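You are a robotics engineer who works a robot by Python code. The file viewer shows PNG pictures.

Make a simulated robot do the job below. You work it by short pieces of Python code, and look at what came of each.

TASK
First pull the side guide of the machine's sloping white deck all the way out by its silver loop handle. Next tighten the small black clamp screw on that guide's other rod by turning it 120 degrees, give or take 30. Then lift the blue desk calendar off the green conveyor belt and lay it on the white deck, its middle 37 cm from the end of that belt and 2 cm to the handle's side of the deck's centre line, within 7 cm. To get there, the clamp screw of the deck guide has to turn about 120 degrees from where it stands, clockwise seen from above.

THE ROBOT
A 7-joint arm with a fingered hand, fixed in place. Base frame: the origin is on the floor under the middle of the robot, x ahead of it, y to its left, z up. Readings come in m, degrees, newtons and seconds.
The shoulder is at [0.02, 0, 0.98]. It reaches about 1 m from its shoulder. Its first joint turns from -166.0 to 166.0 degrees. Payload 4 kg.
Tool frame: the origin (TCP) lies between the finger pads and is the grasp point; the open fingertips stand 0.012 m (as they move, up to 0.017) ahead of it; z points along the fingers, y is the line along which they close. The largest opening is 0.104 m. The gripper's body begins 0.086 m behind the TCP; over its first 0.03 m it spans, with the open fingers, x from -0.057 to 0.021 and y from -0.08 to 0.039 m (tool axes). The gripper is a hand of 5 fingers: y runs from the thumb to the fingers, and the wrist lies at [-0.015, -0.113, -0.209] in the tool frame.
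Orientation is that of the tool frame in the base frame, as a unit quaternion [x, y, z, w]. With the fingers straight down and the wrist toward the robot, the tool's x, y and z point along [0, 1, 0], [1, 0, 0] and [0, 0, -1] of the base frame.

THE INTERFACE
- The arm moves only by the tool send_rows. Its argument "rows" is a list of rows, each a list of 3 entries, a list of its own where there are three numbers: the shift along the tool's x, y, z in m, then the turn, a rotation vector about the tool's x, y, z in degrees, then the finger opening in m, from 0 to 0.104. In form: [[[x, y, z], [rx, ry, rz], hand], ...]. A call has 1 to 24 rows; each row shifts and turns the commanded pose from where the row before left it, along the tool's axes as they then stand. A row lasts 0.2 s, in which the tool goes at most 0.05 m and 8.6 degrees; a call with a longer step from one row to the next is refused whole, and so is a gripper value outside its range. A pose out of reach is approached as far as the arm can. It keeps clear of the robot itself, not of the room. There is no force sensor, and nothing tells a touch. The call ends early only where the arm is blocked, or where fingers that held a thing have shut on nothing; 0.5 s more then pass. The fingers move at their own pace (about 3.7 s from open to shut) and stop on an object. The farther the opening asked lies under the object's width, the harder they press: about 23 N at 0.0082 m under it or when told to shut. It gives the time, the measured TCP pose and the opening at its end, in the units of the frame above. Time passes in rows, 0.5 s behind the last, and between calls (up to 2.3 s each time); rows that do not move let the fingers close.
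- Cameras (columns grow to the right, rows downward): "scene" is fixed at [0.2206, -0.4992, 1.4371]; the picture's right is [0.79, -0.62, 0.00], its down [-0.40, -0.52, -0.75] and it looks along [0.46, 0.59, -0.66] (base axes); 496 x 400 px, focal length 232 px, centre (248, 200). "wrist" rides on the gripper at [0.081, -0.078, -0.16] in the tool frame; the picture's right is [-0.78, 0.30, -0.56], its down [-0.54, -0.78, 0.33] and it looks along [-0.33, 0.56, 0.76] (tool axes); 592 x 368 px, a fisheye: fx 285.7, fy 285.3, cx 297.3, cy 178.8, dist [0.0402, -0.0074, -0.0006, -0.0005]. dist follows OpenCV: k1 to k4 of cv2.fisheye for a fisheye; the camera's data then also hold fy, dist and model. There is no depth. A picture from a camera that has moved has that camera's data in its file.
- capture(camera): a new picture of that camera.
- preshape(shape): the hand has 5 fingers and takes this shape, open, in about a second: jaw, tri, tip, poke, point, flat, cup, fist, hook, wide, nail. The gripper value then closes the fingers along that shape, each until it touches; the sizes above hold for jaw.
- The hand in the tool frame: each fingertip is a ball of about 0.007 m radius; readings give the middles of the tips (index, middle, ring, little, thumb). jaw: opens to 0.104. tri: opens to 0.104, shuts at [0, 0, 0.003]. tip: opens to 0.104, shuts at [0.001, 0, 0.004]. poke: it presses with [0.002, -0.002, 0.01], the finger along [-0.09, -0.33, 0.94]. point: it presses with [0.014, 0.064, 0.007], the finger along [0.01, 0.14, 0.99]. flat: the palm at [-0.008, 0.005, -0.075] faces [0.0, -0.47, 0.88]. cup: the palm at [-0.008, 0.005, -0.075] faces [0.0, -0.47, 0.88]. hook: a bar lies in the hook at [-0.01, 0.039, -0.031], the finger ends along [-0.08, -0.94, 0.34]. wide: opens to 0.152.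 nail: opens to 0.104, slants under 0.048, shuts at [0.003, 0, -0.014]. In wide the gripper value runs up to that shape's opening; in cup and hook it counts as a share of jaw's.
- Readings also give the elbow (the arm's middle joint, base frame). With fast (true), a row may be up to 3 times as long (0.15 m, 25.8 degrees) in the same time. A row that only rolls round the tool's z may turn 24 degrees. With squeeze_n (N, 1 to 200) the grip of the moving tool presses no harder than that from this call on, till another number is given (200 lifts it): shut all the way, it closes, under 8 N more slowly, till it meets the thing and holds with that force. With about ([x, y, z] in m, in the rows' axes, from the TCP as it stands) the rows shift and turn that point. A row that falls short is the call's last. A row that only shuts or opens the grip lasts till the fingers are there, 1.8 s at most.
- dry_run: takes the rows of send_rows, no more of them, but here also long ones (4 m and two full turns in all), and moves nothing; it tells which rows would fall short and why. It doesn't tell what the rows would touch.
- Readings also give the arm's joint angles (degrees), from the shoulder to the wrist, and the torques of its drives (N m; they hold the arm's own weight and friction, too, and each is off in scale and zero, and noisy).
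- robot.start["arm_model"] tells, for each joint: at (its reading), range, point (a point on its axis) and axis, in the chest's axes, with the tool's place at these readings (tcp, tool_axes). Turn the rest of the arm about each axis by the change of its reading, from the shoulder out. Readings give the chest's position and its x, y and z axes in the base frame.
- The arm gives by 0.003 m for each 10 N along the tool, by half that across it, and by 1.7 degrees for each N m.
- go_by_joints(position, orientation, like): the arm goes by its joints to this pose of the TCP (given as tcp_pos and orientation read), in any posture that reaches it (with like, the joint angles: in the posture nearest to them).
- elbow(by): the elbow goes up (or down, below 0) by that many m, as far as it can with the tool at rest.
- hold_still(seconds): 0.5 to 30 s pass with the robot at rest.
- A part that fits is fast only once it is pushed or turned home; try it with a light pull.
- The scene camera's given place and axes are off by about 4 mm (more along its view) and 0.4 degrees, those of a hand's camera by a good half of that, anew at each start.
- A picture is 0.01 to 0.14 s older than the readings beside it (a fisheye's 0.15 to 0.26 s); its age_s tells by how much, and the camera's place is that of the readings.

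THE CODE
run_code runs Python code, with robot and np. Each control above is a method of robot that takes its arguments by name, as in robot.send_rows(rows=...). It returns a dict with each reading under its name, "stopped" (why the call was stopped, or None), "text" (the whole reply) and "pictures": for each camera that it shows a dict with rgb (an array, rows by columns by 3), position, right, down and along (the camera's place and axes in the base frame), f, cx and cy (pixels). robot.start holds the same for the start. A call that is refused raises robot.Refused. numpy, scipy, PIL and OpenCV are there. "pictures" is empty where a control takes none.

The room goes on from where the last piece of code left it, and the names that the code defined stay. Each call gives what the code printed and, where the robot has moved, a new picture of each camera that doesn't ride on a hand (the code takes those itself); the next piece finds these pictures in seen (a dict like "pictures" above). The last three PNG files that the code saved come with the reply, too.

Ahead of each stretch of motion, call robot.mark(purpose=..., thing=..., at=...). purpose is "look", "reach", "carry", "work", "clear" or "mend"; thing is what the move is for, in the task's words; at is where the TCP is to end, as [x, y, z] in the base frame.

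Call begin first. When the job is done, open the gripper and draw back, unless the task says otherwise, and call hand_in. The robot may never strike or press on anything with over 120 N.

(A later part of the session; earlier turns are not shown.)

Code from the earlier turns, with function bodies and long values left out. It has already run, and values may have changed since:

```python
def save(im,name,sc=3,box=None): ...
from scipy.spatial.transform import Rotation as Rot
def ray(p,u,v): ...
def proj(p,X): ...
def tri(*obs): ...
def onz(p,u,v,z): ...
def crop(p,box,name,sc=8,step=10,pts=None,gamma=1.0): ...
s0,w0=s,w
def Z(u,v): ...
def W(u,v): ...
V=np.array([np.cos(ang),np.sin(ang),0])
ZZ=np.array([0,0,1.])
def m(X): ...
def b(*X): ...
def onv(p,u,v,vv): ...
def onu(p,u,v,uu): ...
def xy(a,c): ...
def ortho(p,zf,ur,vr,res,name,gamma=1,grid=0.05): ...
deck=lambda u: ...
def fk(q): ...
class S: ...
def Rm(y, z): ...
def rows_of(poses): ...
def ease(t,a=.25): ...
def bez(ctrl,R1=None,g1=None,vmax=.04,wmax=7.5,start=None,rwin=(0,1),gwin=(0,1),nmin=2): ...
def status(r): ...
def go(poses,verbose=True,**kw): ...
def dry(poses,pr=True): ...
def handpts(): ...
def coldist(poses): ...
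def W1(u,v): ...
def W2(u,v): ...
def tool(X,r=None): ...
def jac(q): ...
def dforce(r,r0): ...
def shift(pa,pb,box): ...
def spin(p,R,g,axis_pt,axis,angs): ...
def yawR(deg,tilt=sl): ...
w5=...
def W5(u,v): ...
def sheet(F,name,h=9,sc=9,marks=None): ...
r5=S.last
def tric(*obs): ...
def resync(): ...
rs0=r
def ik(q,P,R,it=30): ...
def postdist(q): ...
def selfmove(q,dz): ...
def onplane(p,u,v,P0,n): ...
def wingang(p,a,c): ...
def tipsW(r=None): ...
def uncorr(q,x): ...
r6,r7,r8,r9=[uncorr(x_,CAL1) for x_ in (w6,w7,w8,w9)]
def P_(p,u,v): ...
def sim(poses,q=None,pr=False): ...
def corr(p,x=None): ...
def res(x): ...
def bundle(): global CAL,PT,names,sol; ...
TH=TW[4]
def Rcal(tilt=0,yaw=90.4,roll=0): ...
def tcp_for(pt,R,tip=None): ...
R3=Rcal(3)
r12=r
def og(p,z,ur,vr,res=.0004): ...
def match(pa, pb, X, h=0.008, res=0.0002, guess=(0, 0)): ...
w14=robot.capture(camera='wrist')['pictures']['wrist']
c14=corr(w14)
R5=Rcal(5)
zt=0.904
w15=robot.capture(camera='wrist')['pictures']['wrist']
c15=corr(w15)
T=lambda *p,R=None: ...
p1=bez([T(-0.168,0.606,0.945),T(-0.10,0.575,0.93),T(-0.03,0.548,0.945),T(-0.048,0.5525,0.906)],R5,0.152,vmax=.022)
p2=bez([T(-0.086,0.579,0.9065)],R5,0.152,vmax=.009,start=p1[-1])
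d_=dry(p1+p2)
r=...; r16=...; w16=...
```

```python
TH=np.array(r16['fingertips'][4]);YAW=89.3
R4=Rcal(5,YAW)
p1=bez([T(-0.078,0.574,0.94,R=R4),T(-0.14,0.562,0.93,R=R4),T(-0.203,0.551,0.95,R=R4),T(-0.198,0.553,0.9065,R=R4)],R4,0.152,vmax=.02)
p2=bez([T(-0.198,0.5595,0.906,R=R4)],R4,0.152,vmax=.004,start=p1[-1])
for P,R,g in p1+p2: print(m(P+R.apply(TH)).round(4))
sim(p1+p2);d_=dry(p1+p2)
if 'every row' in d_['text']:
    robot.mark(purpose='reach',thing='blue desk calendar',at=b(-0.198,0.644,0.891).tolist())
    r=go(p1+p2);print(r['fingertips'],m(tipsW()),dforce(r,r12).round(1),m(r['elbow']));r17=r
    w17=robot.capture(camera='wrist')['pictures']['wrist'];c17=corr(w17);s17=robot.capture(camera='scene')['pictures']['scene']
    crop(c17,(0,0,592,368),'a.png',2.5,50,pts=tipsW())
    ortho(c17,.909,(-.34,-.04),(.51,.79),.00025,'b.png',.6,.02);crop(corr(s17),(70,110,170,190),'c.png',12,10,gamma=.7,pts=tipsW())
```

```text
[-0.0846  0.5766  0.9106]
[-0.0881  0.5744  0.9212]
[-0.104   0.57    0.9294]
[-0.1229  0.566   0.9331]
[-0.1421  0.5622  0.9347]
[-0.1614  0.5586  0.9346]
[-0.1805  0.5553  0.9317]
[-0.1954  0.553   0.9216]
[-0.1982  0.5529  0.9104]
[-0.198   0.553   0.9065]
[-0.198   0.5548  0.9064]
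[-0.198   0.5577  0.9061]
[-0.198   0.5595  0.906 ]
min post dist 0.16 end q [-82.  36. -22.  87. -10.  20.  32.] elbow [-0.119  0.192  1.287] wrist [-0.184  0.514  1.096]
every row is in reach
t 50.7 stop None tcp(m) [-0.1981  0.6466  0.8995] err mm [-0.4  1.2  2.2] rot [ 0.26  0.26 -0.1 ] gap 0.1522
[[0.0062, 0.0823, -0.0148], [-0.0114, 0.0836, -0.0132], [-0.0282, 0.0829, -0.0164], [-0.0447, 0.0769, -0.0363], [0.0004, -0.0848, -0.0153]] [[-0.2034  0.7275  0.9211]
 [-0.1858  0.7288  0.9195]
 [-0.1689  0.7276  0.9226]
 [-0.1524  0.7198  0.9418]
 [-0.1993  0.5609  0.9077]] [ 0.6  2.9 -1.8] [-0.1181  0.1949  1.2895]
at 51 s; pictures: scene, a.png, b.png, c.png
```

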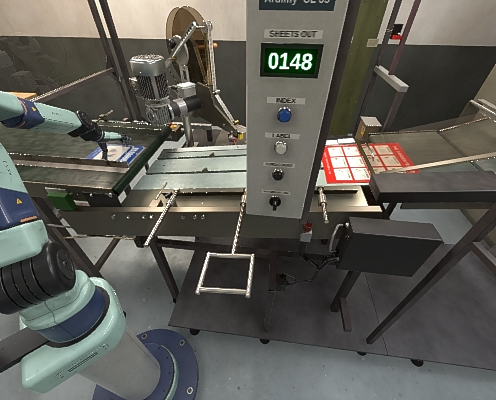

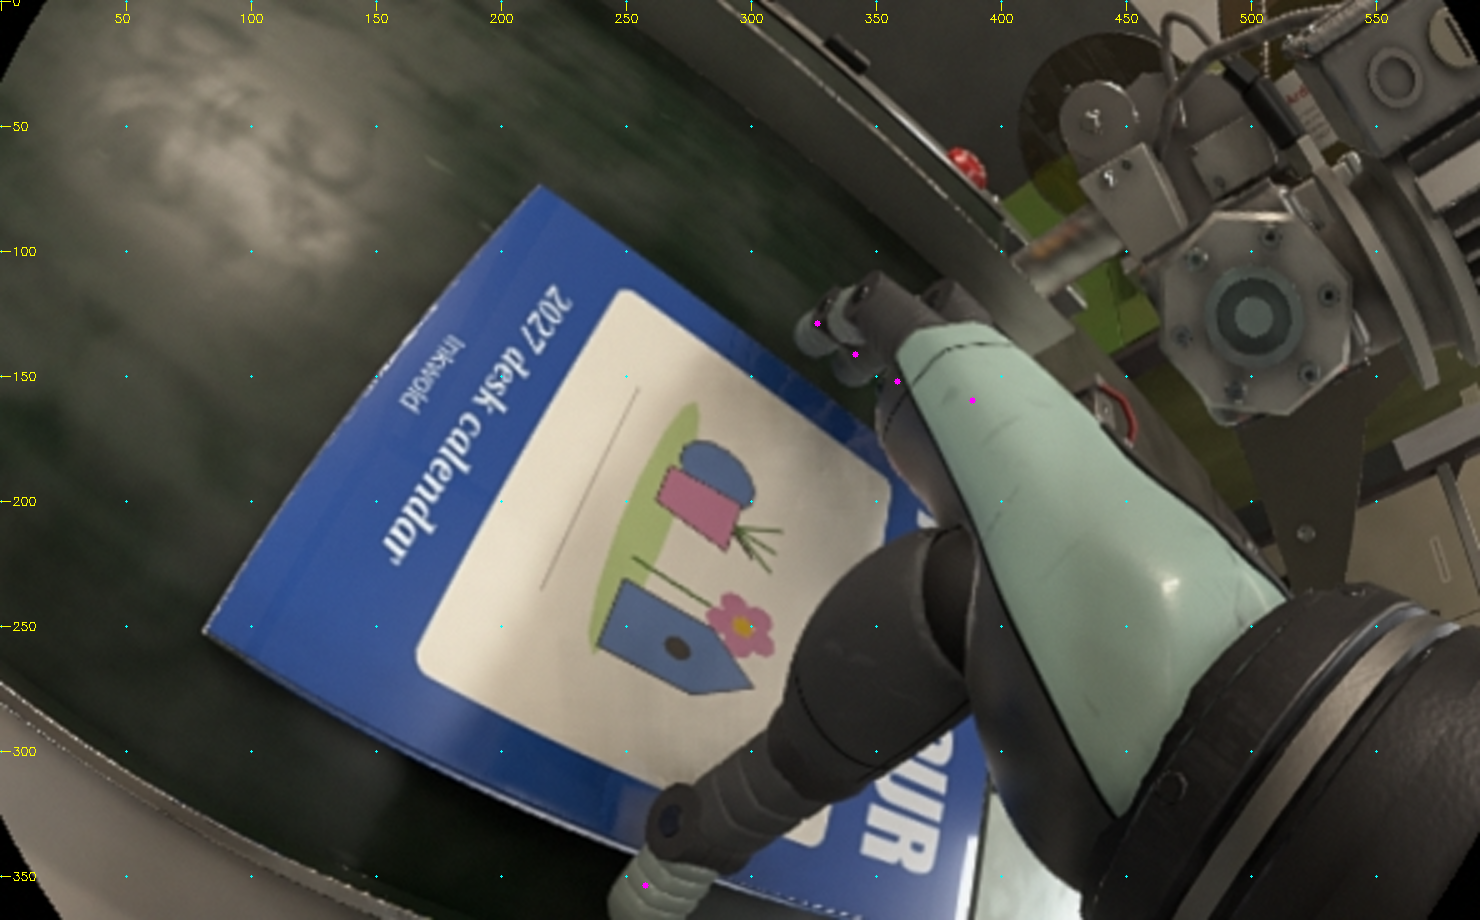

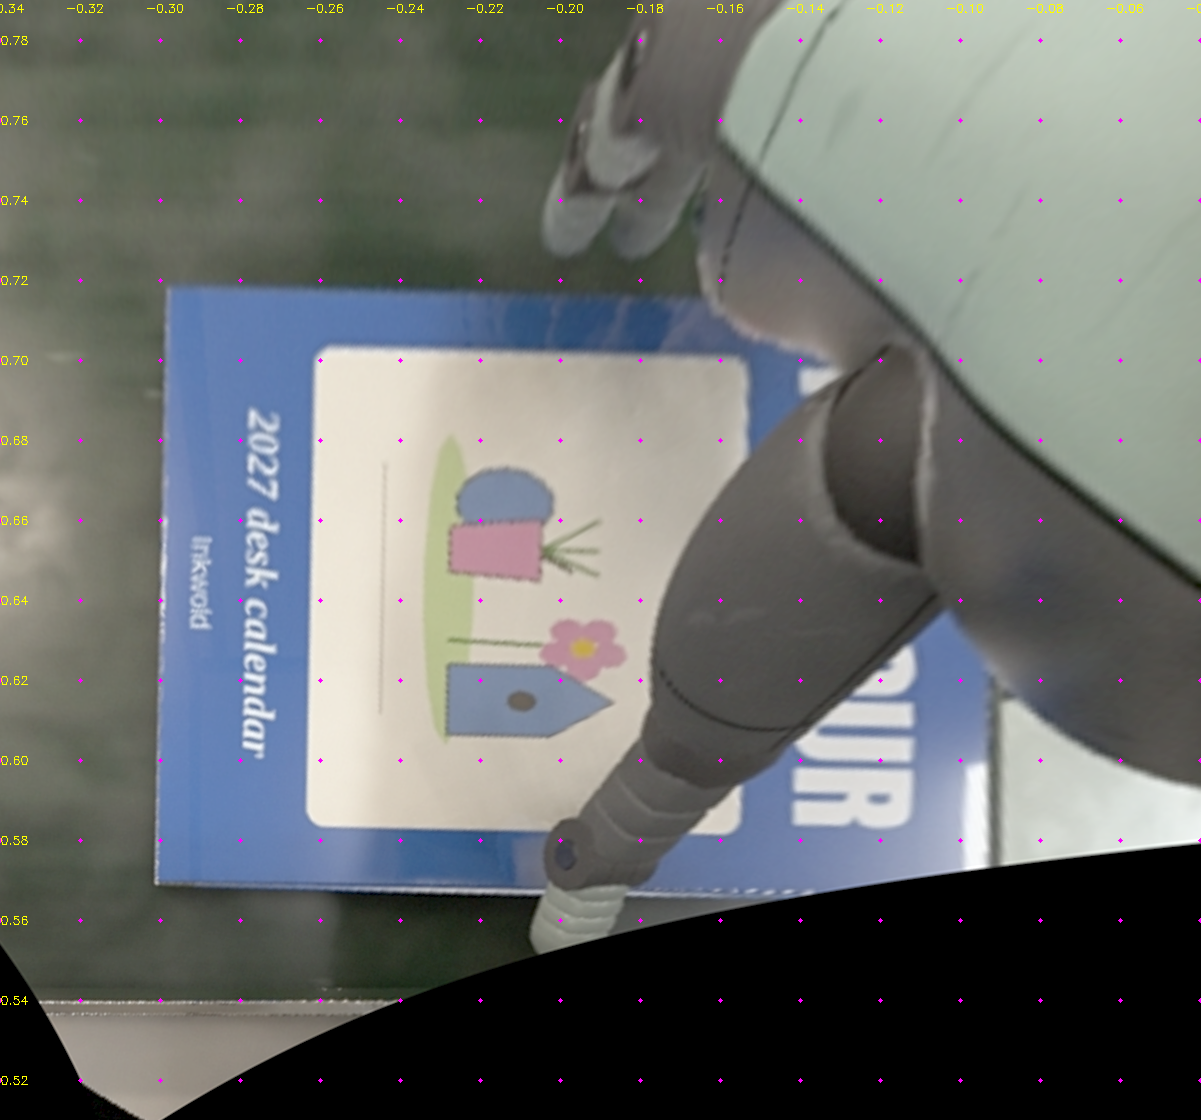

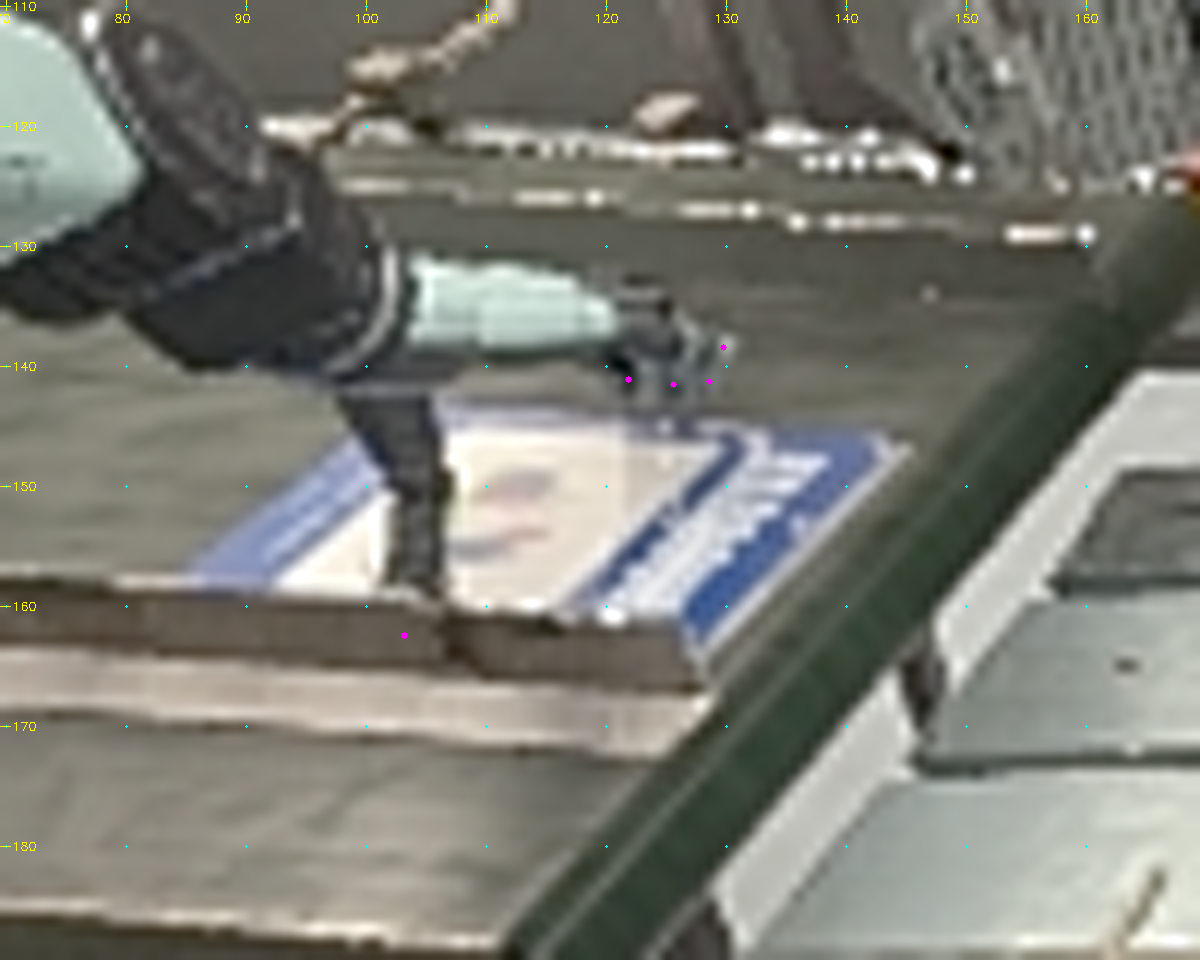

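```python
R0=Rcal(-0.3,88.9)
r=go(bez([T(-0.1975,0.5585,0.9035,R=R0)],R0,0.152,vmax=.004,nmin=3));print(r['fingertips'],m(tipsW()),dforce(r,r12).round(1));r18=r
tz=m(tipsW())[:,2]
if tz[1]<0.9095 and tz[4]<0.9095:
    r=go([(S.p,S.R,0.142)],squeeze_n=16);print(r['fingertips'],m(tipsW()),dforce(r,r12).round(1));print(r['text'])
r19=r
w19=robot.capture(camera='wrist')['pictures']['wrist'];c19=corr(w19)
crop(c19,(0,0,592,368),'a.png',2.5,50,pts=tipsW());crop(c19,(290,100,380,180),'b.png',12,10,gamma=.5,pts=tipsW())
```

```text
t 52.1 stop None tcp(m) [-0.1975  0.6459  0.894 ] err mm [-0.9  2.6  7.1] rot [-0.15  0.06 -0.05] gap 0.1522
[[0.0055, 0.0842, -0.0143], [-0.0111, 0.084, -0.0143], [-0.0282, 0.0829, -0.0164], [-0.0447, 0.0769, -0.0363], [0.0004, -0.0848, -0.0153]] [[-0.2014  0.7303  0.9081]
 [-0.1848  0.7298  0.9081]
 [-0.1678  0.7284  0.9102]
 [-0.1514  0.7221  0.9301]
 [-0.1994  0.5612  0.9095]] [ 0.4  1.8 -5.7]
at 52 s; pictures: scene, a.png, b.png
```

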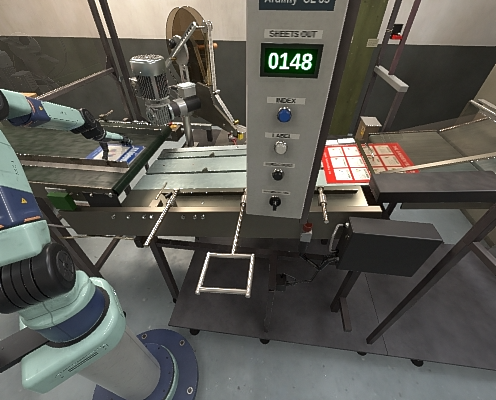

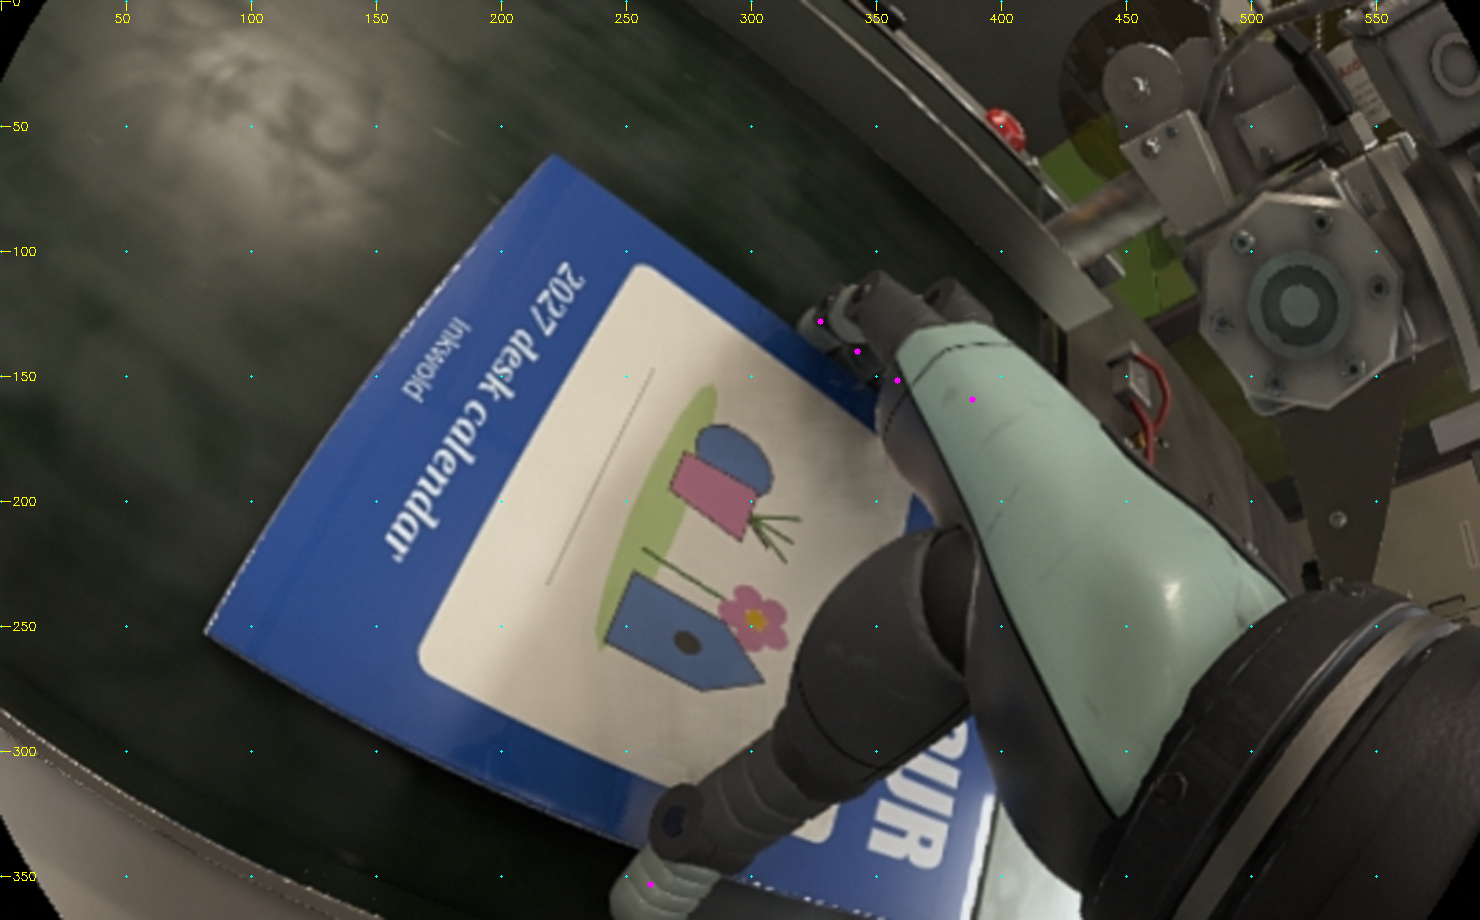

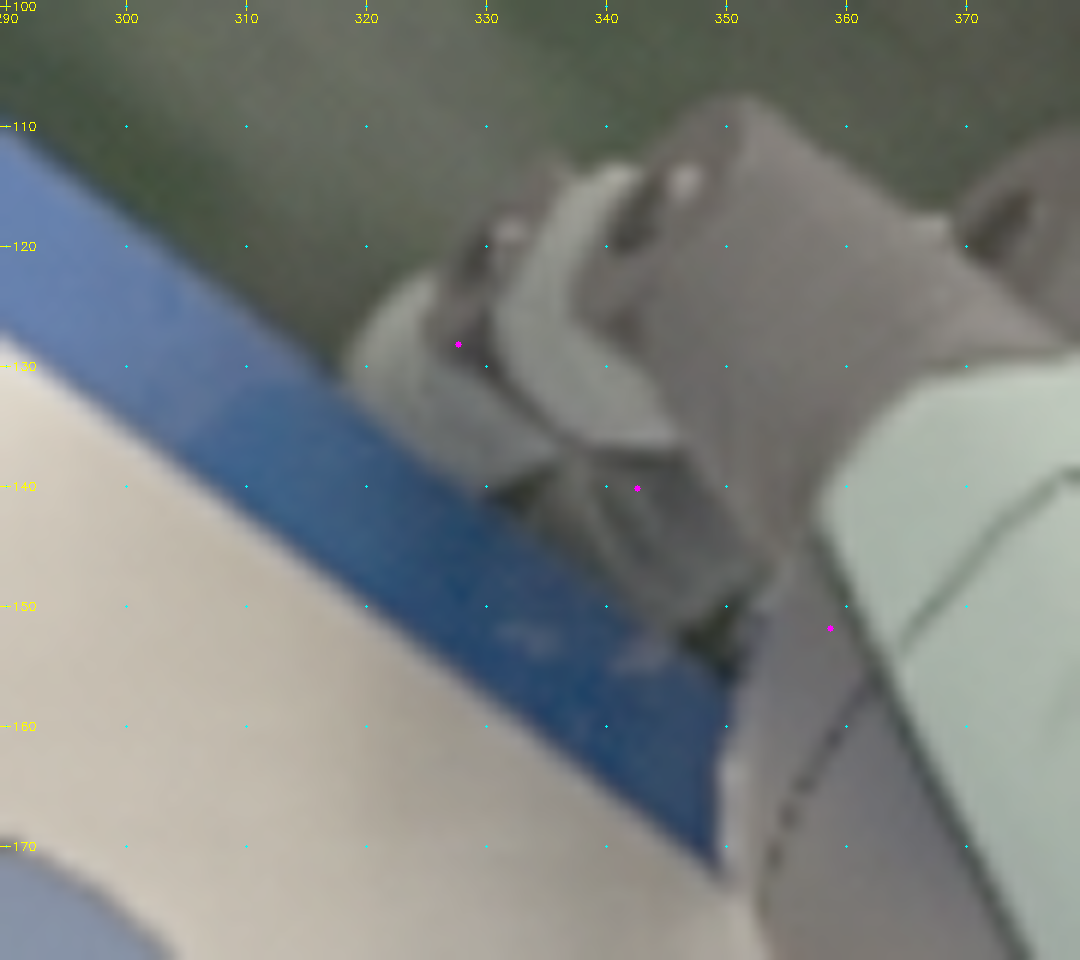

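```python
R0=Rcal(0.7,88.9)
Pn=b(T(-0.1975,0.560,0.9035,R=R0))
r=go([(Pn,R0,0.152),(Pn,R0,0.141)],squeeze_n=16);print(r['fingertips'],m(tipsW()),dforce(r,r12).round(1));print(r['text'])
r20=r
w20=robot.capture(camera='wrist')['pictures']['wrist'];c20=corr(w20)
crop(c20,(0,0,592,368),'a.png',2.5,50,pts=tipsW());crop(c20,(290,100,380,180),'b.png',12,10,gamma=.5,pts=tipsW())
```

```text
t 53.2 stop None tcp(m) [-0.1984  0.6452  0.8943] err mm [-1.8  0.1  6. ] rot [ 0.37  0.39 -0.05] gap 0.1506
[[0.0059, 0.0828, -0.0138], [-0.0115, 0.0822, -0.0128], [-0.0282, 0.0822, -0.0153], [-0.0434, 0.071, -0.0302], [0.0005, -0.0839, -0.0149]] [[-0.2027  0.728   0.9086]
 [-0.1853  0.7271  0.9075]
 [-0.1686  0.7267  0.9099]
 [-0.1535  0.7152  0.9246]
 [-0.2004  0.5612  0.9087]] [ 1.3  0.8 -4.7]
t: 53.2
tcp_pos: [0.3159, 0.5965, 0.8943]
orientation: [0.391, 0.92, 0.004, -0.002]
finger_gap: 0.1506
shape: wide
fingertips: [[0.0059, 0.0828, -0.0138], [-0.0115, 0.0822, -0.0128], [-0.0282, 0.0822, -0.0153], [-0.0434, 0.071, -0.0302], [0.0005, -0.0839, -0.0149]]
joint angles: [-78.2, 37.0, -18.3, 83.5, -5.6, 26.1, 27.1]
joint torques: [0.43, -11.45, -2.74, -4.26, -0.33, -0.38, -0.1]
elbow: [0.0675, 0.2221, 1.2848]
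joints allow a turn about the tool's z of: [110.0, -140.0]
chest position: [-0.0002, -0.0002, 0.9797]
chest axes: [[1.0, 0.0, 0.0002], [0.0, 1.0, 0.0002], [-0.0002, -0.0002, 1.0]]
at 53 s; pictures: scene, a.png, b.png
```

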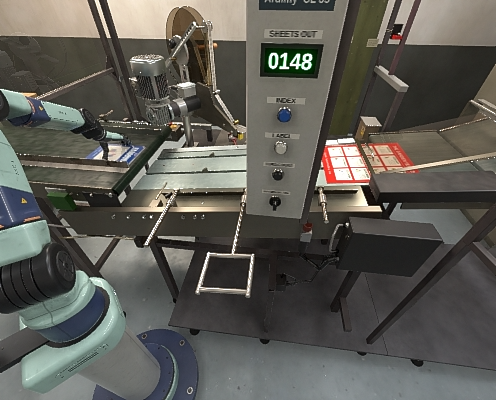

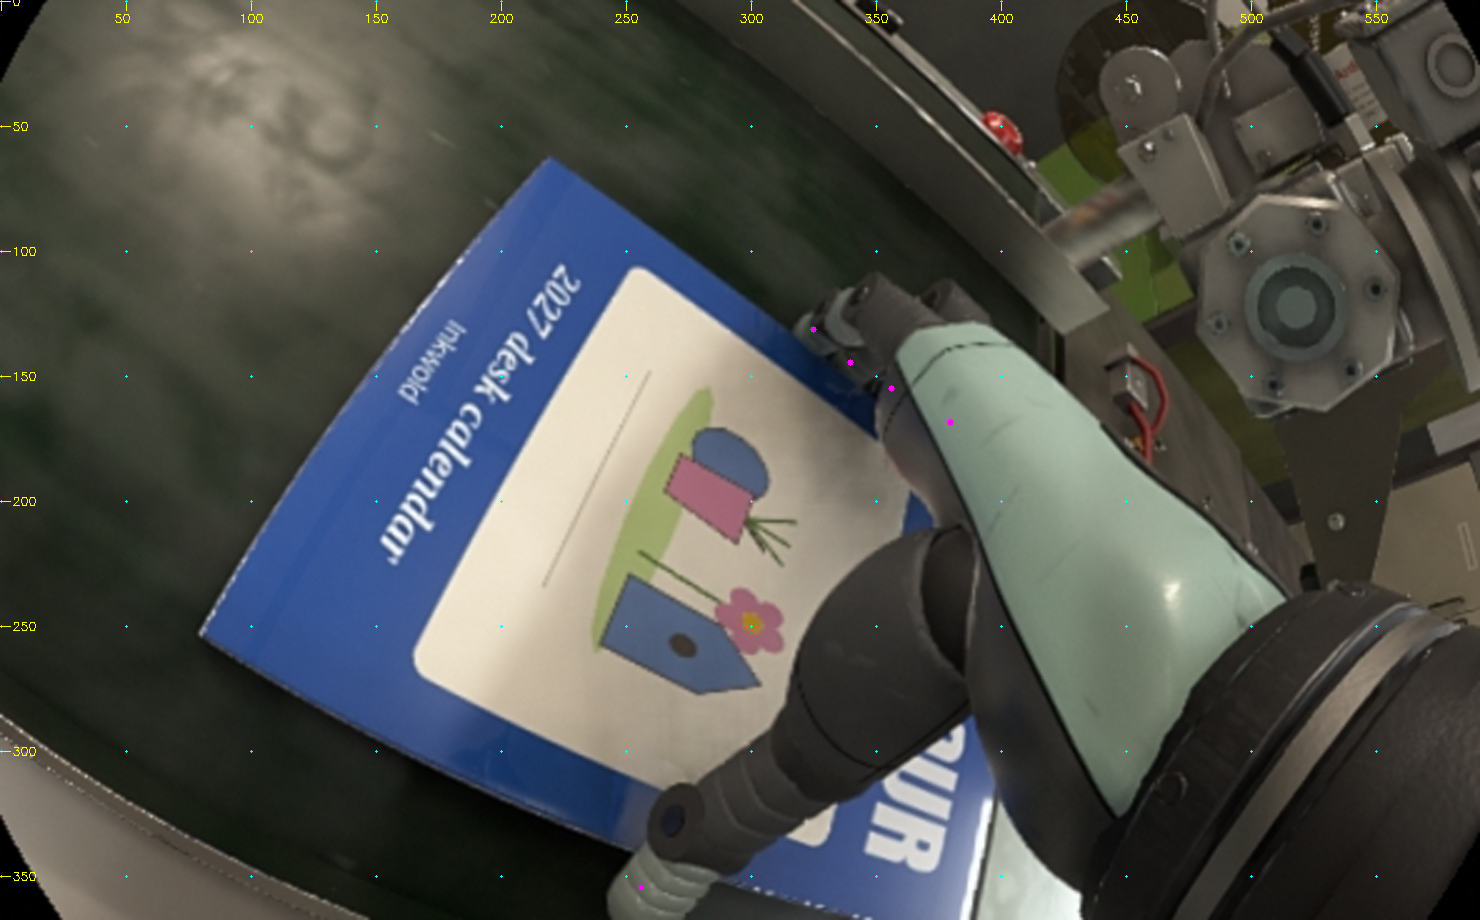

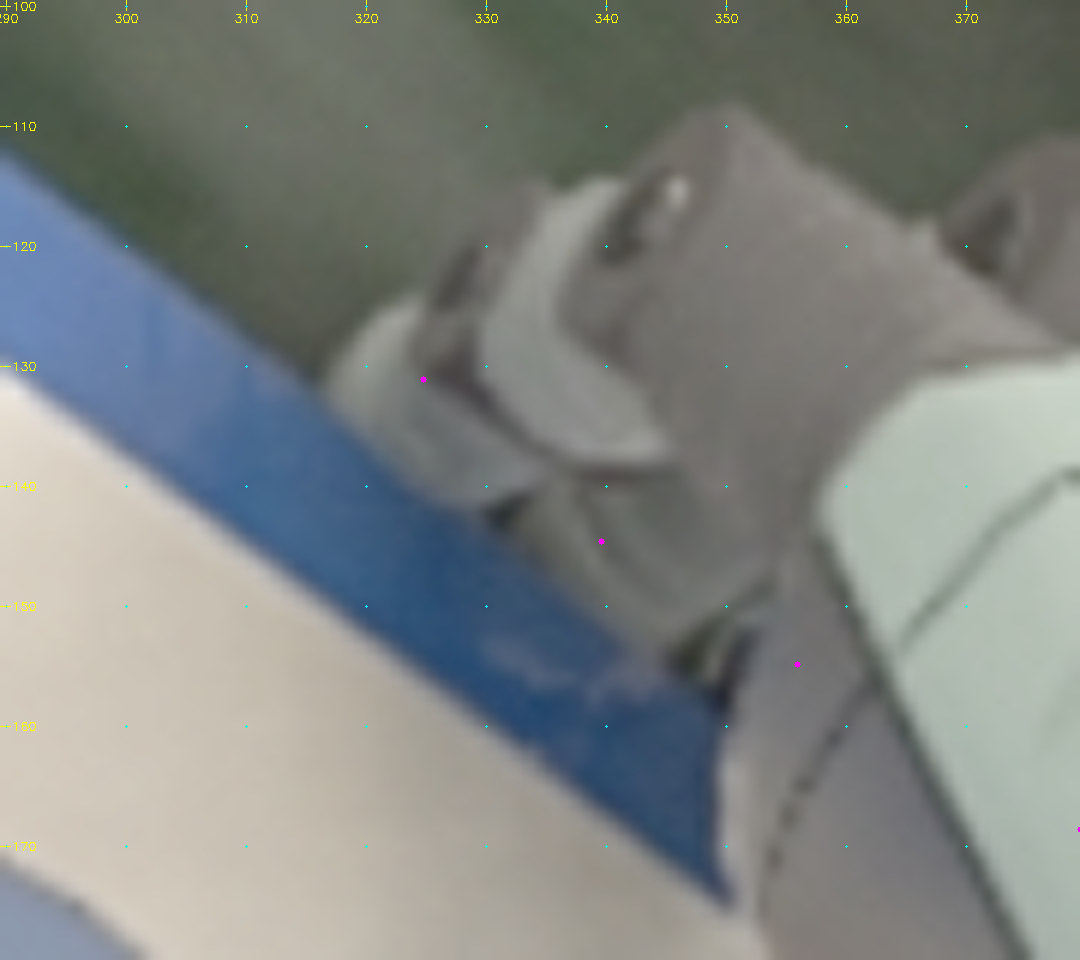

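```python
print('bolt1',tric(W(600,47),W5(1048,107)),'bolt2',tric(W(641,91),W5(1060,179)),'yellow',tric(W(662,120),W5(1053,231)))
print('gear',tric(P_(w16,1115,135),P_(w20,1296,305),W(215,45)))
print('lug',tric(W(562,322),W5(848,292),P_(r7,484,28)),'hose',tric(W(520,106),W5(915,152)))
c0=corr(w0);c7=corr(r7)
deck=lambda u:0.8105+0.118*(u-0.117)
def ondeck(p,u,v,h=0): return m(onplane(p,u,v,b(0.117,.7,0.8105+h),b(-0.118,0,1)))
for n,a in [('near edge',(700,228)),('slot',(700,45)),('lug front',(478,66))]: print(n,ondeck(c7,a[0]/2.5-.5,a[1]/2.5-.5))
for n,a in [('far edge',(600,152)),('rail far',(600,119)),('slot1',(680,315)),('slot2',(640,195)),('lug front',(563,338))]: print(n,ondeck(c0,a[0]/2.5-.5,a[1]/2.5-.5))
print('red sheet corner',tric((s0,326,182),P_(r7,1018,134)))
Pgr=np.array(r20['tcp_pos']);Rgr=Rot.from_quat(r20['orientation'])
CC=Rgr.inv().apply(b(-0.1945,0.643,0.900)-Pgr);print('calendar bottom centre in tool',CC)
Rp=Rcal(0.4,90.4,6.7);goal=np.array([0.328,0.706,deck(0.328)]);Pp=goal-m(Rp.apply(CC));print(Pp)
lift=bez([m(Pgr)+(0.001,0.002,0.012)],R0,0.141,vmax=.006)
carry=bez([(-0.17,0.655,0.935),(0.05,0.68,0.93),(0.30,0.705,0.925),Pp+(-0.002,0,0.03)],Rp,0.141,vmax=.035,start=lift[-1],rwin=(.3,.9))
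q=sim(lift+carry);d_=dry(lift+carry+[(b(Pp),Rp,.141)]);print(len(carry))
if 'every row' in d_['text']:
    robot.mark(purpose='carry',thing='blue desk calendar',at=b(Pp).tolist())
    r=go(lift);print(r['fingertips'],m(tipsW()),dforce(r,r12).round(1));r21=r
    w21=robot.capture(camera='wrist')['pictures']['wrist'];c21=corr(w21)
    crop(c21,(0,0,592,368),'a.png',2.5,50,pts=tipsW());crop(c21,(290,100,380,180),'b.png',12,10,gamma=.5,pts=tipsW())
```

```text
bolt1 (array([0.256 , 0.8886, 0.9571]), [0.001, 0.001]) bolt2 (array([0.3007, 0.858 , 0.9375]), [0.0004, 0.0004]) yellow (array([0.3376, 0.8513, 0.9085]), [0.0014, 0.0014])
gear (array([-0.0645,  0.7905,  1.0228]), [0.001, 0.0002, 0.0011])
lug (array([0.204 , 0.6672, 0.8476]), [0.0018, 0.0031, 0.0031]) hose (array([0.2473, 0.9454, 0.8144]), [0.0008, 0.0008])
near edge [0.2797 0.55   0.8297]
slot [0.3667 0.6679 0.84  ]
lug front [0.2158 0.666  0.8222]
far edge [0.3116 0.8688 0.8335]
rail far [0.3247 0.9148 0.835 ]
slot1 [0.3355 0.6712 0.8363]
slot2 [0.3393 0.8114 0.8367]
lug front [0.2155 0.6657 0.8221]
red sheet corner (array([0.7287, 0.5658, 0.8856]), [0.0024, 0.0024])
calendar bottom centre in tool [-0.0039 -0.0021 -0.0057]
[0.3248 0.7081 0.8293]
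min post dist 0.167 end q [-13.  52.   9.  60.  10.  32. -38.] elbow [0.174 0.27  1.211] wrist [0.314 0.593 1.068]
every row is in reach
21
t 55.4 stop stopped in row 5: the held thing left the tool; the commanded pose is now the measured one tcp(m) [-0.198   0.649   0.9072] err mm [-0.6  1.8  0.9] rot [ 0.4  -0.12 -0.05] gap 0.1424
t: 55.4
tcp_pos: [0.3189, 0.5989, 0.9072]
orientation: [0.391, 0.92, 0.002, 0.002]
finger_gap: 0.1424
shape: wide
fingertips: [[0.0057, 0.0773, -0.01], [-0.011, 0.0782, -0.0088], [-0.0266, 0.078, -0.0115], [-0.0436, 0.0713, -0.0296], [-0.0001, -0.0803, -0.011]]
joint angles: [-78.3, 36.4, -18.4, 82.1, -5.9, 28.2, 26.9]
joint torques: [-0.66, -16.08, -2.49, -6.71, -0.25, -0.54, -0.07]
elbow: [0.0644, 0.2194, 1.2845]
joints allow a turn about the tool's z of: [110.0, -140.0]
chest position: [0.0, 0.0, 0.9797]
chest axes: [[1.0, 0.0, 0.0], [0.0, 1.0, 0.0], [0.0, 0.0, 1.0]]
stopped in row 5: the held thing left the tool; the commanded pose is now the measured one
[[0.0057, 0.0773, -0.01], [-0.011, 0.0782, -0.0088], [-0.0266, 0.078, -0.0115], [-0.0436, 0.0713, -0.0296], [-0.0001, -0.0803, -0.011]] [[-0.2023  0.7263  0.9176]
 [-0.1856  0.7269  0.9164]
 [-0.17    0.7264  0.9192]
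 [-0.1532  0.7193  0.9373]
 [-0.1994  0.5686  0.9178]] [ 0.6 -2.3  2.7]
at 55 s; pictures: scene, a.png, b.png
```

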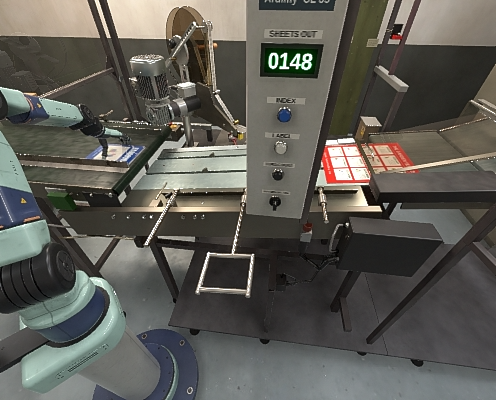

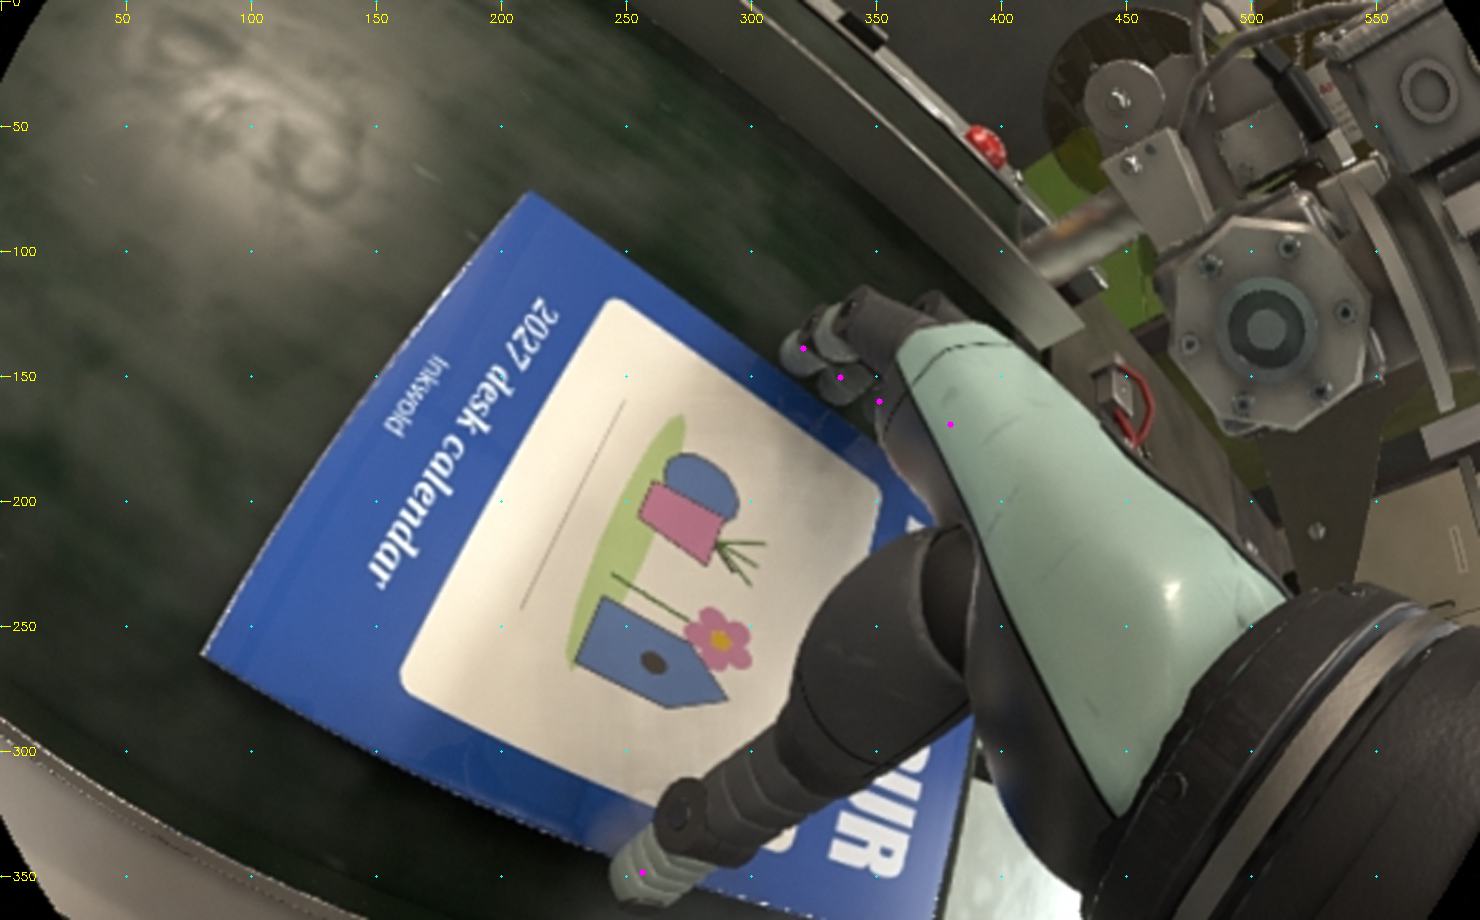

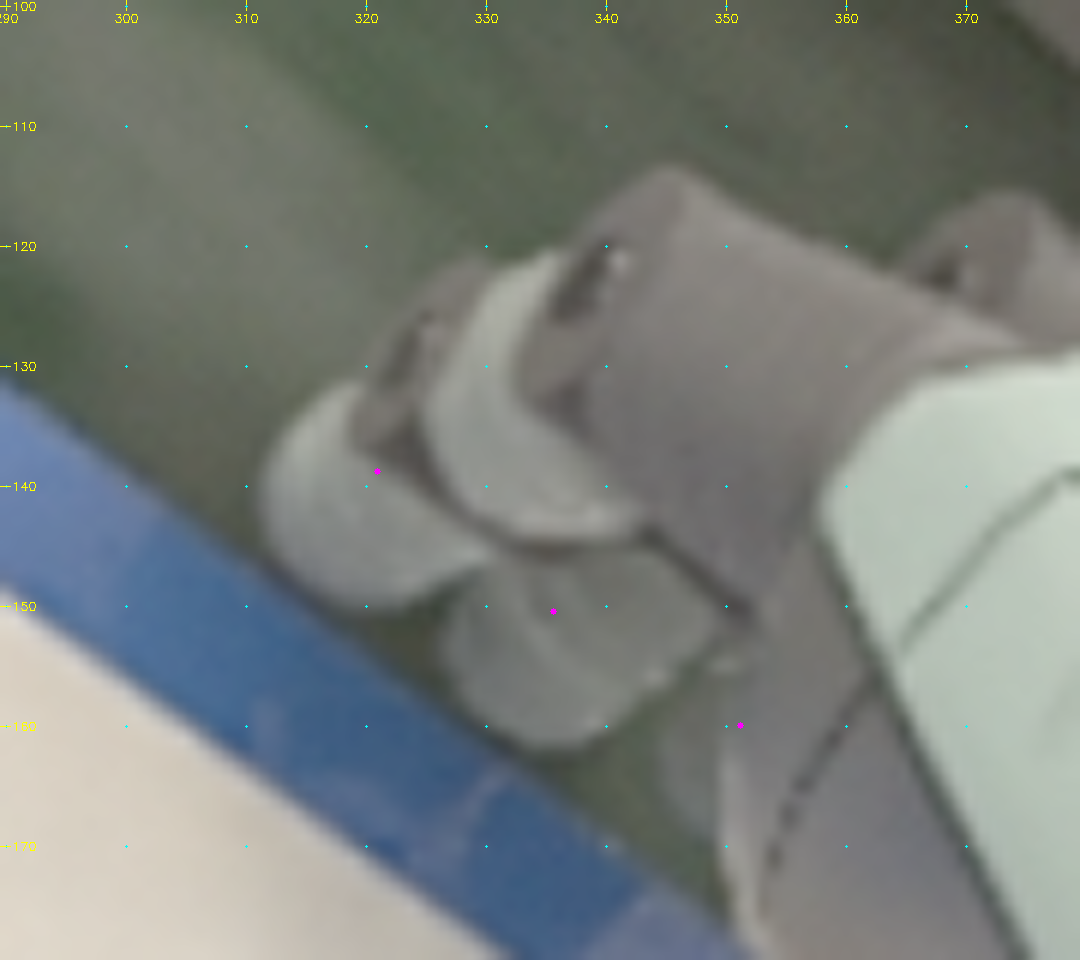

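```python
S.p=np.array(r21['tcp_pos']);S.R=Rot.from_quat(r21['orientation'])
w22=robot.capture(camera='wrist')['pictures']['wrist'];c22=corr(w22)
ortho(c22,.908,(-.34,-.04),(.51,.79),.00025,'b.png',.6,.02)
def intool(p,r,u,v,x):
    R=Rot.from_quat(r['orientation']);P=np.array(r['tcp_pos'])
    return R.inv().apply(onplane(corr(p),u,v,P+R.apply([x,0,0]),R.apply([1,0,0]))-P).round(3)
for nm,p,r_,pts in [('0.005',r6,rs0,[(290,200),(313,176),(283,251)]),('0.035',w5,r5,[(296,180),(319,160),(277,274)]),('0.104',w0,robot.start,[(306,158),(326,150),(266,305)])]:
    print(nm,intool(p,r_,*pts[0],.0135),intool(p,r_,*pts[1],.016),intool(p,r_,*pts[2],.010))
def RA(az,phi,slope=0):
    a=np.radians(az);f=np.radians(phi);h=np.array([np.cos(a),np.sin(a),0])
    R=Rm(-h*np.sin(f)-ZZ*np.cos(f),h*np.cos(f)-ZZ*np.sin(f))
    return Rot.from_rotvec(-V*np.radians(slope))*R
st=(b(-0.11,0.645,0.893),Rcal(0.5,90),.152)
RP=RA(180,5)
app=bez([(-0.10,0.64,1.01),(0.05,0.62,1.02),(0.10,0.64,0.905),(0.02,0.645,0.905)],RP,0.05,start=st,wmax=8.4,rwin=(.08,.85))
ins=bez([(-0.043,0.645,0.904)],RP,0.04,start=app[-1],vmax=.02)
RL=RA(90,22,6.7)
car=bez([(-0.03,0.64,1.0),(0.15,0.62,1.0),(0.30,0.635,0.99),(0.305,0.64,0.862)],RL,0,start=ins[-1],rwin=(.3,.9))
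q=sim([st]);q=sim(app+ins,q,pr=True);q=sim(car,q,pr=True)
rel=bez([(0.305,0.56,0.865)],RA(90,60,6.7),0.06,start=car[-1]);q=sim(rel,q)
print(coldist(car+rel));dry([st]+app+ins+car+rel)
```

```text
0.005 [ 0.014  0.011 -0.015] [ 0.016  0.018 -0.04 ] [ 0.01  -0.025 -0.023]
0.035 [ 0.014  0.028 -0.01 ] [ 0.016  0.03  -0.038] [ 0.01  -0.041 -0.023]
0.104 [ 0.014  0.048 -0.013] [ 0.016  0.037 -0.043] [ 0.01  -0.057 -0.023]
min post dist 0.232 end q [-66.  33. -12.  89.  -3.  22.  15.] elbow [-0.059  0.207  1.298] wrist [-0.095  0.53   1.101]
[-0.11   0.645  0.894] [-66.  33. -12.  89.  -3.  22.  15.] [-0.06  0.21  1.3 ] [-0.09  0.53  1.1 ]
[-0.109  0.645  0.898] [-66.  32. -12.  89.  -3.  22.  15.] [-0.06  0.2   1.3 ] [-0.09  0.53  1.11]
[-0.109  0.644  0.904] [-66.  32. -12.  89.  -3.  23.  15.] [-0.06  0.2   1.3 ] [-0.09  0.53  1.11]
[-0.107  0.644  0.912] [-65.  31. -12.  89.  -3.  24.  14.] [-0.05  0.2   1.3 ] [-0.09  0.53  1.12]
[-0.103  0.643  0.922] [-64.  31. -11.  87.  -1.  28.  15.] [-0.05  0.2   1.31] [-0.08  0.54  1.13]
[-0.098  0.642  0.935] [-61.  31. -10.  83.   3.  35.  16.] [-0.04  0.2   1.31] [-0.07  0.55  1.15]
[-0.09   0.641  0.947] [-58.  31.  -9.  80.   7.  42.  18.] [-0.03  0.21  1.3 ] [-0.05  0.56  1.17]
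[-0.079  0.639  0.958] [-55.  32.  -9.  76.  11.  49.  20.] [-0.02  0.21  1.3 ] [-0.03  0.57  1.18]
[-0.067  0.638  0.967] [-52.  33.  -8.  73.  14.  55.  22.] [-0.01  0.22  1.3 ] [-0.01  0.59  1.19]
[-0.053  0.637  0.973] [-49.  35.  -8.  70.  18.  61.  25.] [-0.    0.23  1.29] [0.02 0.6  1.2 ]
[-0.039  0.635  0.978] [-46.  36.  -8.  68.  21.  67.  28.] [0.01 0.24 1.29] [0.05 0.61 1.2 ]
[-0.024  0.634  0.98 ] [-43.  38.  -8.  65.  25.  72.  31.] [0.02 0.25 1.28] [0.08 0.61 1.19]
[-0.009  0.634  0.979] [-40.  40.  -8.  63.  28.  76.  34.] [0.03 0.26 1.27] [0.11 0.62 1.18]
[0.006 0.633 0.976] [-37.  42.  -8.  62.  31.  80.  37.] [0.05 0.27 1.26] [0.14 0.63 1.17]
[0.02  0.633 0.971] [-35.  44.  -8.  60.  34.  84.  41.] [0.06 0.28 1.25] [0.17 0.63 1.16]
[0.033 0.634 0.963] [-32.  47.  -7.  59.  38.  87.  45.] [0.08 0.28 1.24] [0.2  0.63 1.14]
[0.044 0.635 0.953] [-30.  49.  -7.  59.  41.  89.  49.] [0.09 0.29 1.23] [0.22 0.63 1.11]
[0.052 0.636 0.94 ] [-28.  51.  -6.  59.  44.  90.  53.] [0.1  0.3  1.22] [0.24 0.63 1.09]
[0.054 0.639 0.925] [-27.  53.  -6.  60.  47.  91.  57.] [0.11 0.3  1.21] [0.25 0.62 1.06]
[0.048 0.642 0.914] [-27.  54.  -5.  60.  48.  90.  57.] [0.11 0.31 1.2 ] [0.25 0.63 1.05]
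[0.039 0.643 0.908] [-28.  54.  -5.  61.  48.  88.  57.] [0.11 0.31 1.2 ] [0.24 0.63 1.04]
[0.031 0.644 0.906] [-28.  54.  -5.  61.  48.  88.  57.] [0.1  0.31 1.2 ] [0.23 0.63 1.04]
[0.025 0.645 0.905] [-29.  54.  -5.  62.  48.  87.  57.] [0.1  0.31 1.2 ] [0.22 0.63 1.04]
[0.021 0.645 0.905] [-29.  54.  -5.  62.  49.  87.  57.] [0.1  0.31 1.2 ] [0.22 0.63 1.04]
[0.02  0.645 0.905] [-29.  54.  -5.  62.  49.  87.  57.] [0.1  0.31 1.2 ] [0.22 0.63 1.04]
[0.013 0.645 0.905] [-30.  54.  -5.  63.  49.  86.  58.] [0.1  0.31 1.2 ] [0.21 0.63 1.04]
[-0.003  0.645  0.905] [-31.  53.  -4.  64.  49.  85.  58.] [0.09 0.31 1.21] [0.2  0.63 1.04]
[-0.02   0.645  0.904] [-32.  52.  -4.  65.  49.  83.  59.] [0.08 0.31 1.21] [0.18 0.63 1.04]
[-0.036  0.645  0.904] [-34.  52.  -4.  67.  50.  82.  59.] [0.07 0.31 1.21] [0.16 0.63 1.04]
[-0.043  0.645  0.904] [-34.  52.  -4.  67.  50.  81.  59.] [0.07 0.31 1.22] [0.16 0.63 1.04]
min post dist 0.232 end q [-34.  52.  -4.  67.  50.  81.  59.] elbow [0.071 0.306 1.216] wrist [0.156 0.63  1.035]
[-0.043  0.645  0.905] [-34.  51.  -4.  67.  50.  81.  60.] [0.07 0.31 1.22] [0.16 0.63 1.04]
[-0.042  0.645  0.91 ] [-34.  51.  -4.  67.  50.  82.  60.] [0.07 0.3  1.22] [0.16 0.63 1.04]
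[-0.04   0.644  0.917] [-34.  50.  -4.  67.  50.  82.  60.] [0.07 0.3  1.22] [0.16 0.63 1.05]
[-0.036  0.643  0.927] [-34.  50.  -4.  66.  49.  83.  61.] [0.07 0.3  1.22] [0.16 0.63 1.06]
[-0.028  0.642  0.938] [-33.  49.  -4.  66.  49.  85.  61.] [0.07 0.3  1.23] [0.17 0.63 1.07]
[-0.016  0.641  0.949] [-32.  49.  -4.  65.  49.  87.  62.] [0.08 0.29 1.23] [0.18 0.63 1.08]
[0.001 0.639 0.96 ] [-31.  48.  -5.  63.  49.  89.  62.] [0.08 0.29 1.23] [0.2  0.62 1.09]
[0.02  0.637 0.968] [-29.  49.  -5.  62.  48.  91.  61.] [0.09 0.29 1.23] [0.22 0.62 1.1 ]
[0.04  0.636 0.975] [-27.  49.  -5.  60.  48.  93.  61.] [0.1  0.29 1.23] [0.24 0.62 1.11]
[0.061 0.634 0.979] [-26.  49.  -6.  59.  48.  94.  61.] [0.11 0.29 1.23] [0.26 0.61 1.11]
[0.082 0.633 0.982] [-25.  46.  -8.  63.  49.  90.  64.] [0.11 0.27 1.24] [0.27 0.59 1.12]
[0.103 0.632 0.983] [-25.  43. -10.  67.  50.  86.  67.] [0.11 0.26 1.26] [0.28 0.57 1.13]
[0.124 0.632 0.984] [-24.  41. -11.  71.  51.  82.  70.] [0.1  0.25 1.27] [0.29 0.55 1.13]
[0.145 0.631 0.983] [-24.  39. -13.  74.  51.  77.  73.] [0.1  0.24 1.28] [0.3  0.53 1.14]
[0.166 0.631 0.98 ] [-25.  37. -15.  77.  52.  73.  77.] [0.09 0.23 1.28] [0.3  0.51 1.14]
[0.187 0.631 0.977] [-26.  35. -17.  79.  52.  68.  81.] [0.09 0.22 1.29] [0.3  0.5  1.14]
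[0.207 0.632 0.972] [-27.  34. -19.  81.  52.  63.  85.] [0.08 0.22 1.29] [0.3  0.49 1.14]
[0.227 0.632 0.965] [-28.  34. -21.  83.  52.  58.  89.] [0.08 0.22 1.29] [0.3  0.48 1.14]
[0.246 0.633 0.956] [-30.  34. -23.  85.  52.  53.  94.] [0.07 0.22 1.3 ] [0.29 0.48 1.13]
[0.264 0.634 0.944] [-32.  34. -25.  86.  52.  48.  99.] [0.06 0.22 1.29] [0.29 0.48 1.12]
[0.279 0.636 0.93 ] [-35.  35. -27.  88.  51.  42. 105.] [0.05 0.23 1.29] [0.28 0.48 1.11]
[0.291 0.637 0.914] [-37.  37. -30.  89.  51.  37. 112.] [0.04 0.24 1.28] [0.27 0.48 1.09]
[0.298 0.638 0.899] [-39.  38. -31.  89.  51.  35. 114.] [0.04 0.25 1.28] [0.26 0.49 1.08]
[0.302 0.639 0.886] [-37.  40. -29.  89.  52.  34. 113.] [0.05 0.25 1.27] [0.27 0.49 1.07]
[0.304 0.639 0.876] [-37.  41. -28.  89.  53.  33. 112.] [0.05 0.26 1.27] [0.27 0.49 1.06]
[0.305 0.64  0.868] [-36.  41. -28.  89.  54.  32. 111.] [0.05 0.26 1.27] [0.27 0.49 1.05]
[0.305 0.64  0.864] [-36.  42. -27.  89.  54.  31. 110.] [0.06 0.26 1.26] [0.27 0.49 1.04]
[0.305 0.64  0.862] [-36.  42. -27.  89.  55.  31. 110.] [0.06 0.26 1.26] [0.27 0.49 1.04]
min post dist 0.342 end q [-36.  42. -27.  89.  55.  31. 110.] elbow [0.056 0.264 1.263] wrist [0.269 0.489 1.043]
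min post dist 0.305 end q [-47.  50. -47.  74.  26.  71. 138.] elbow [0.004 0.304 1.224] wrist [0.262 0.554 1.1  ]
0.076
every row is in reach
at 55 s; pictures: scene, b.png
```

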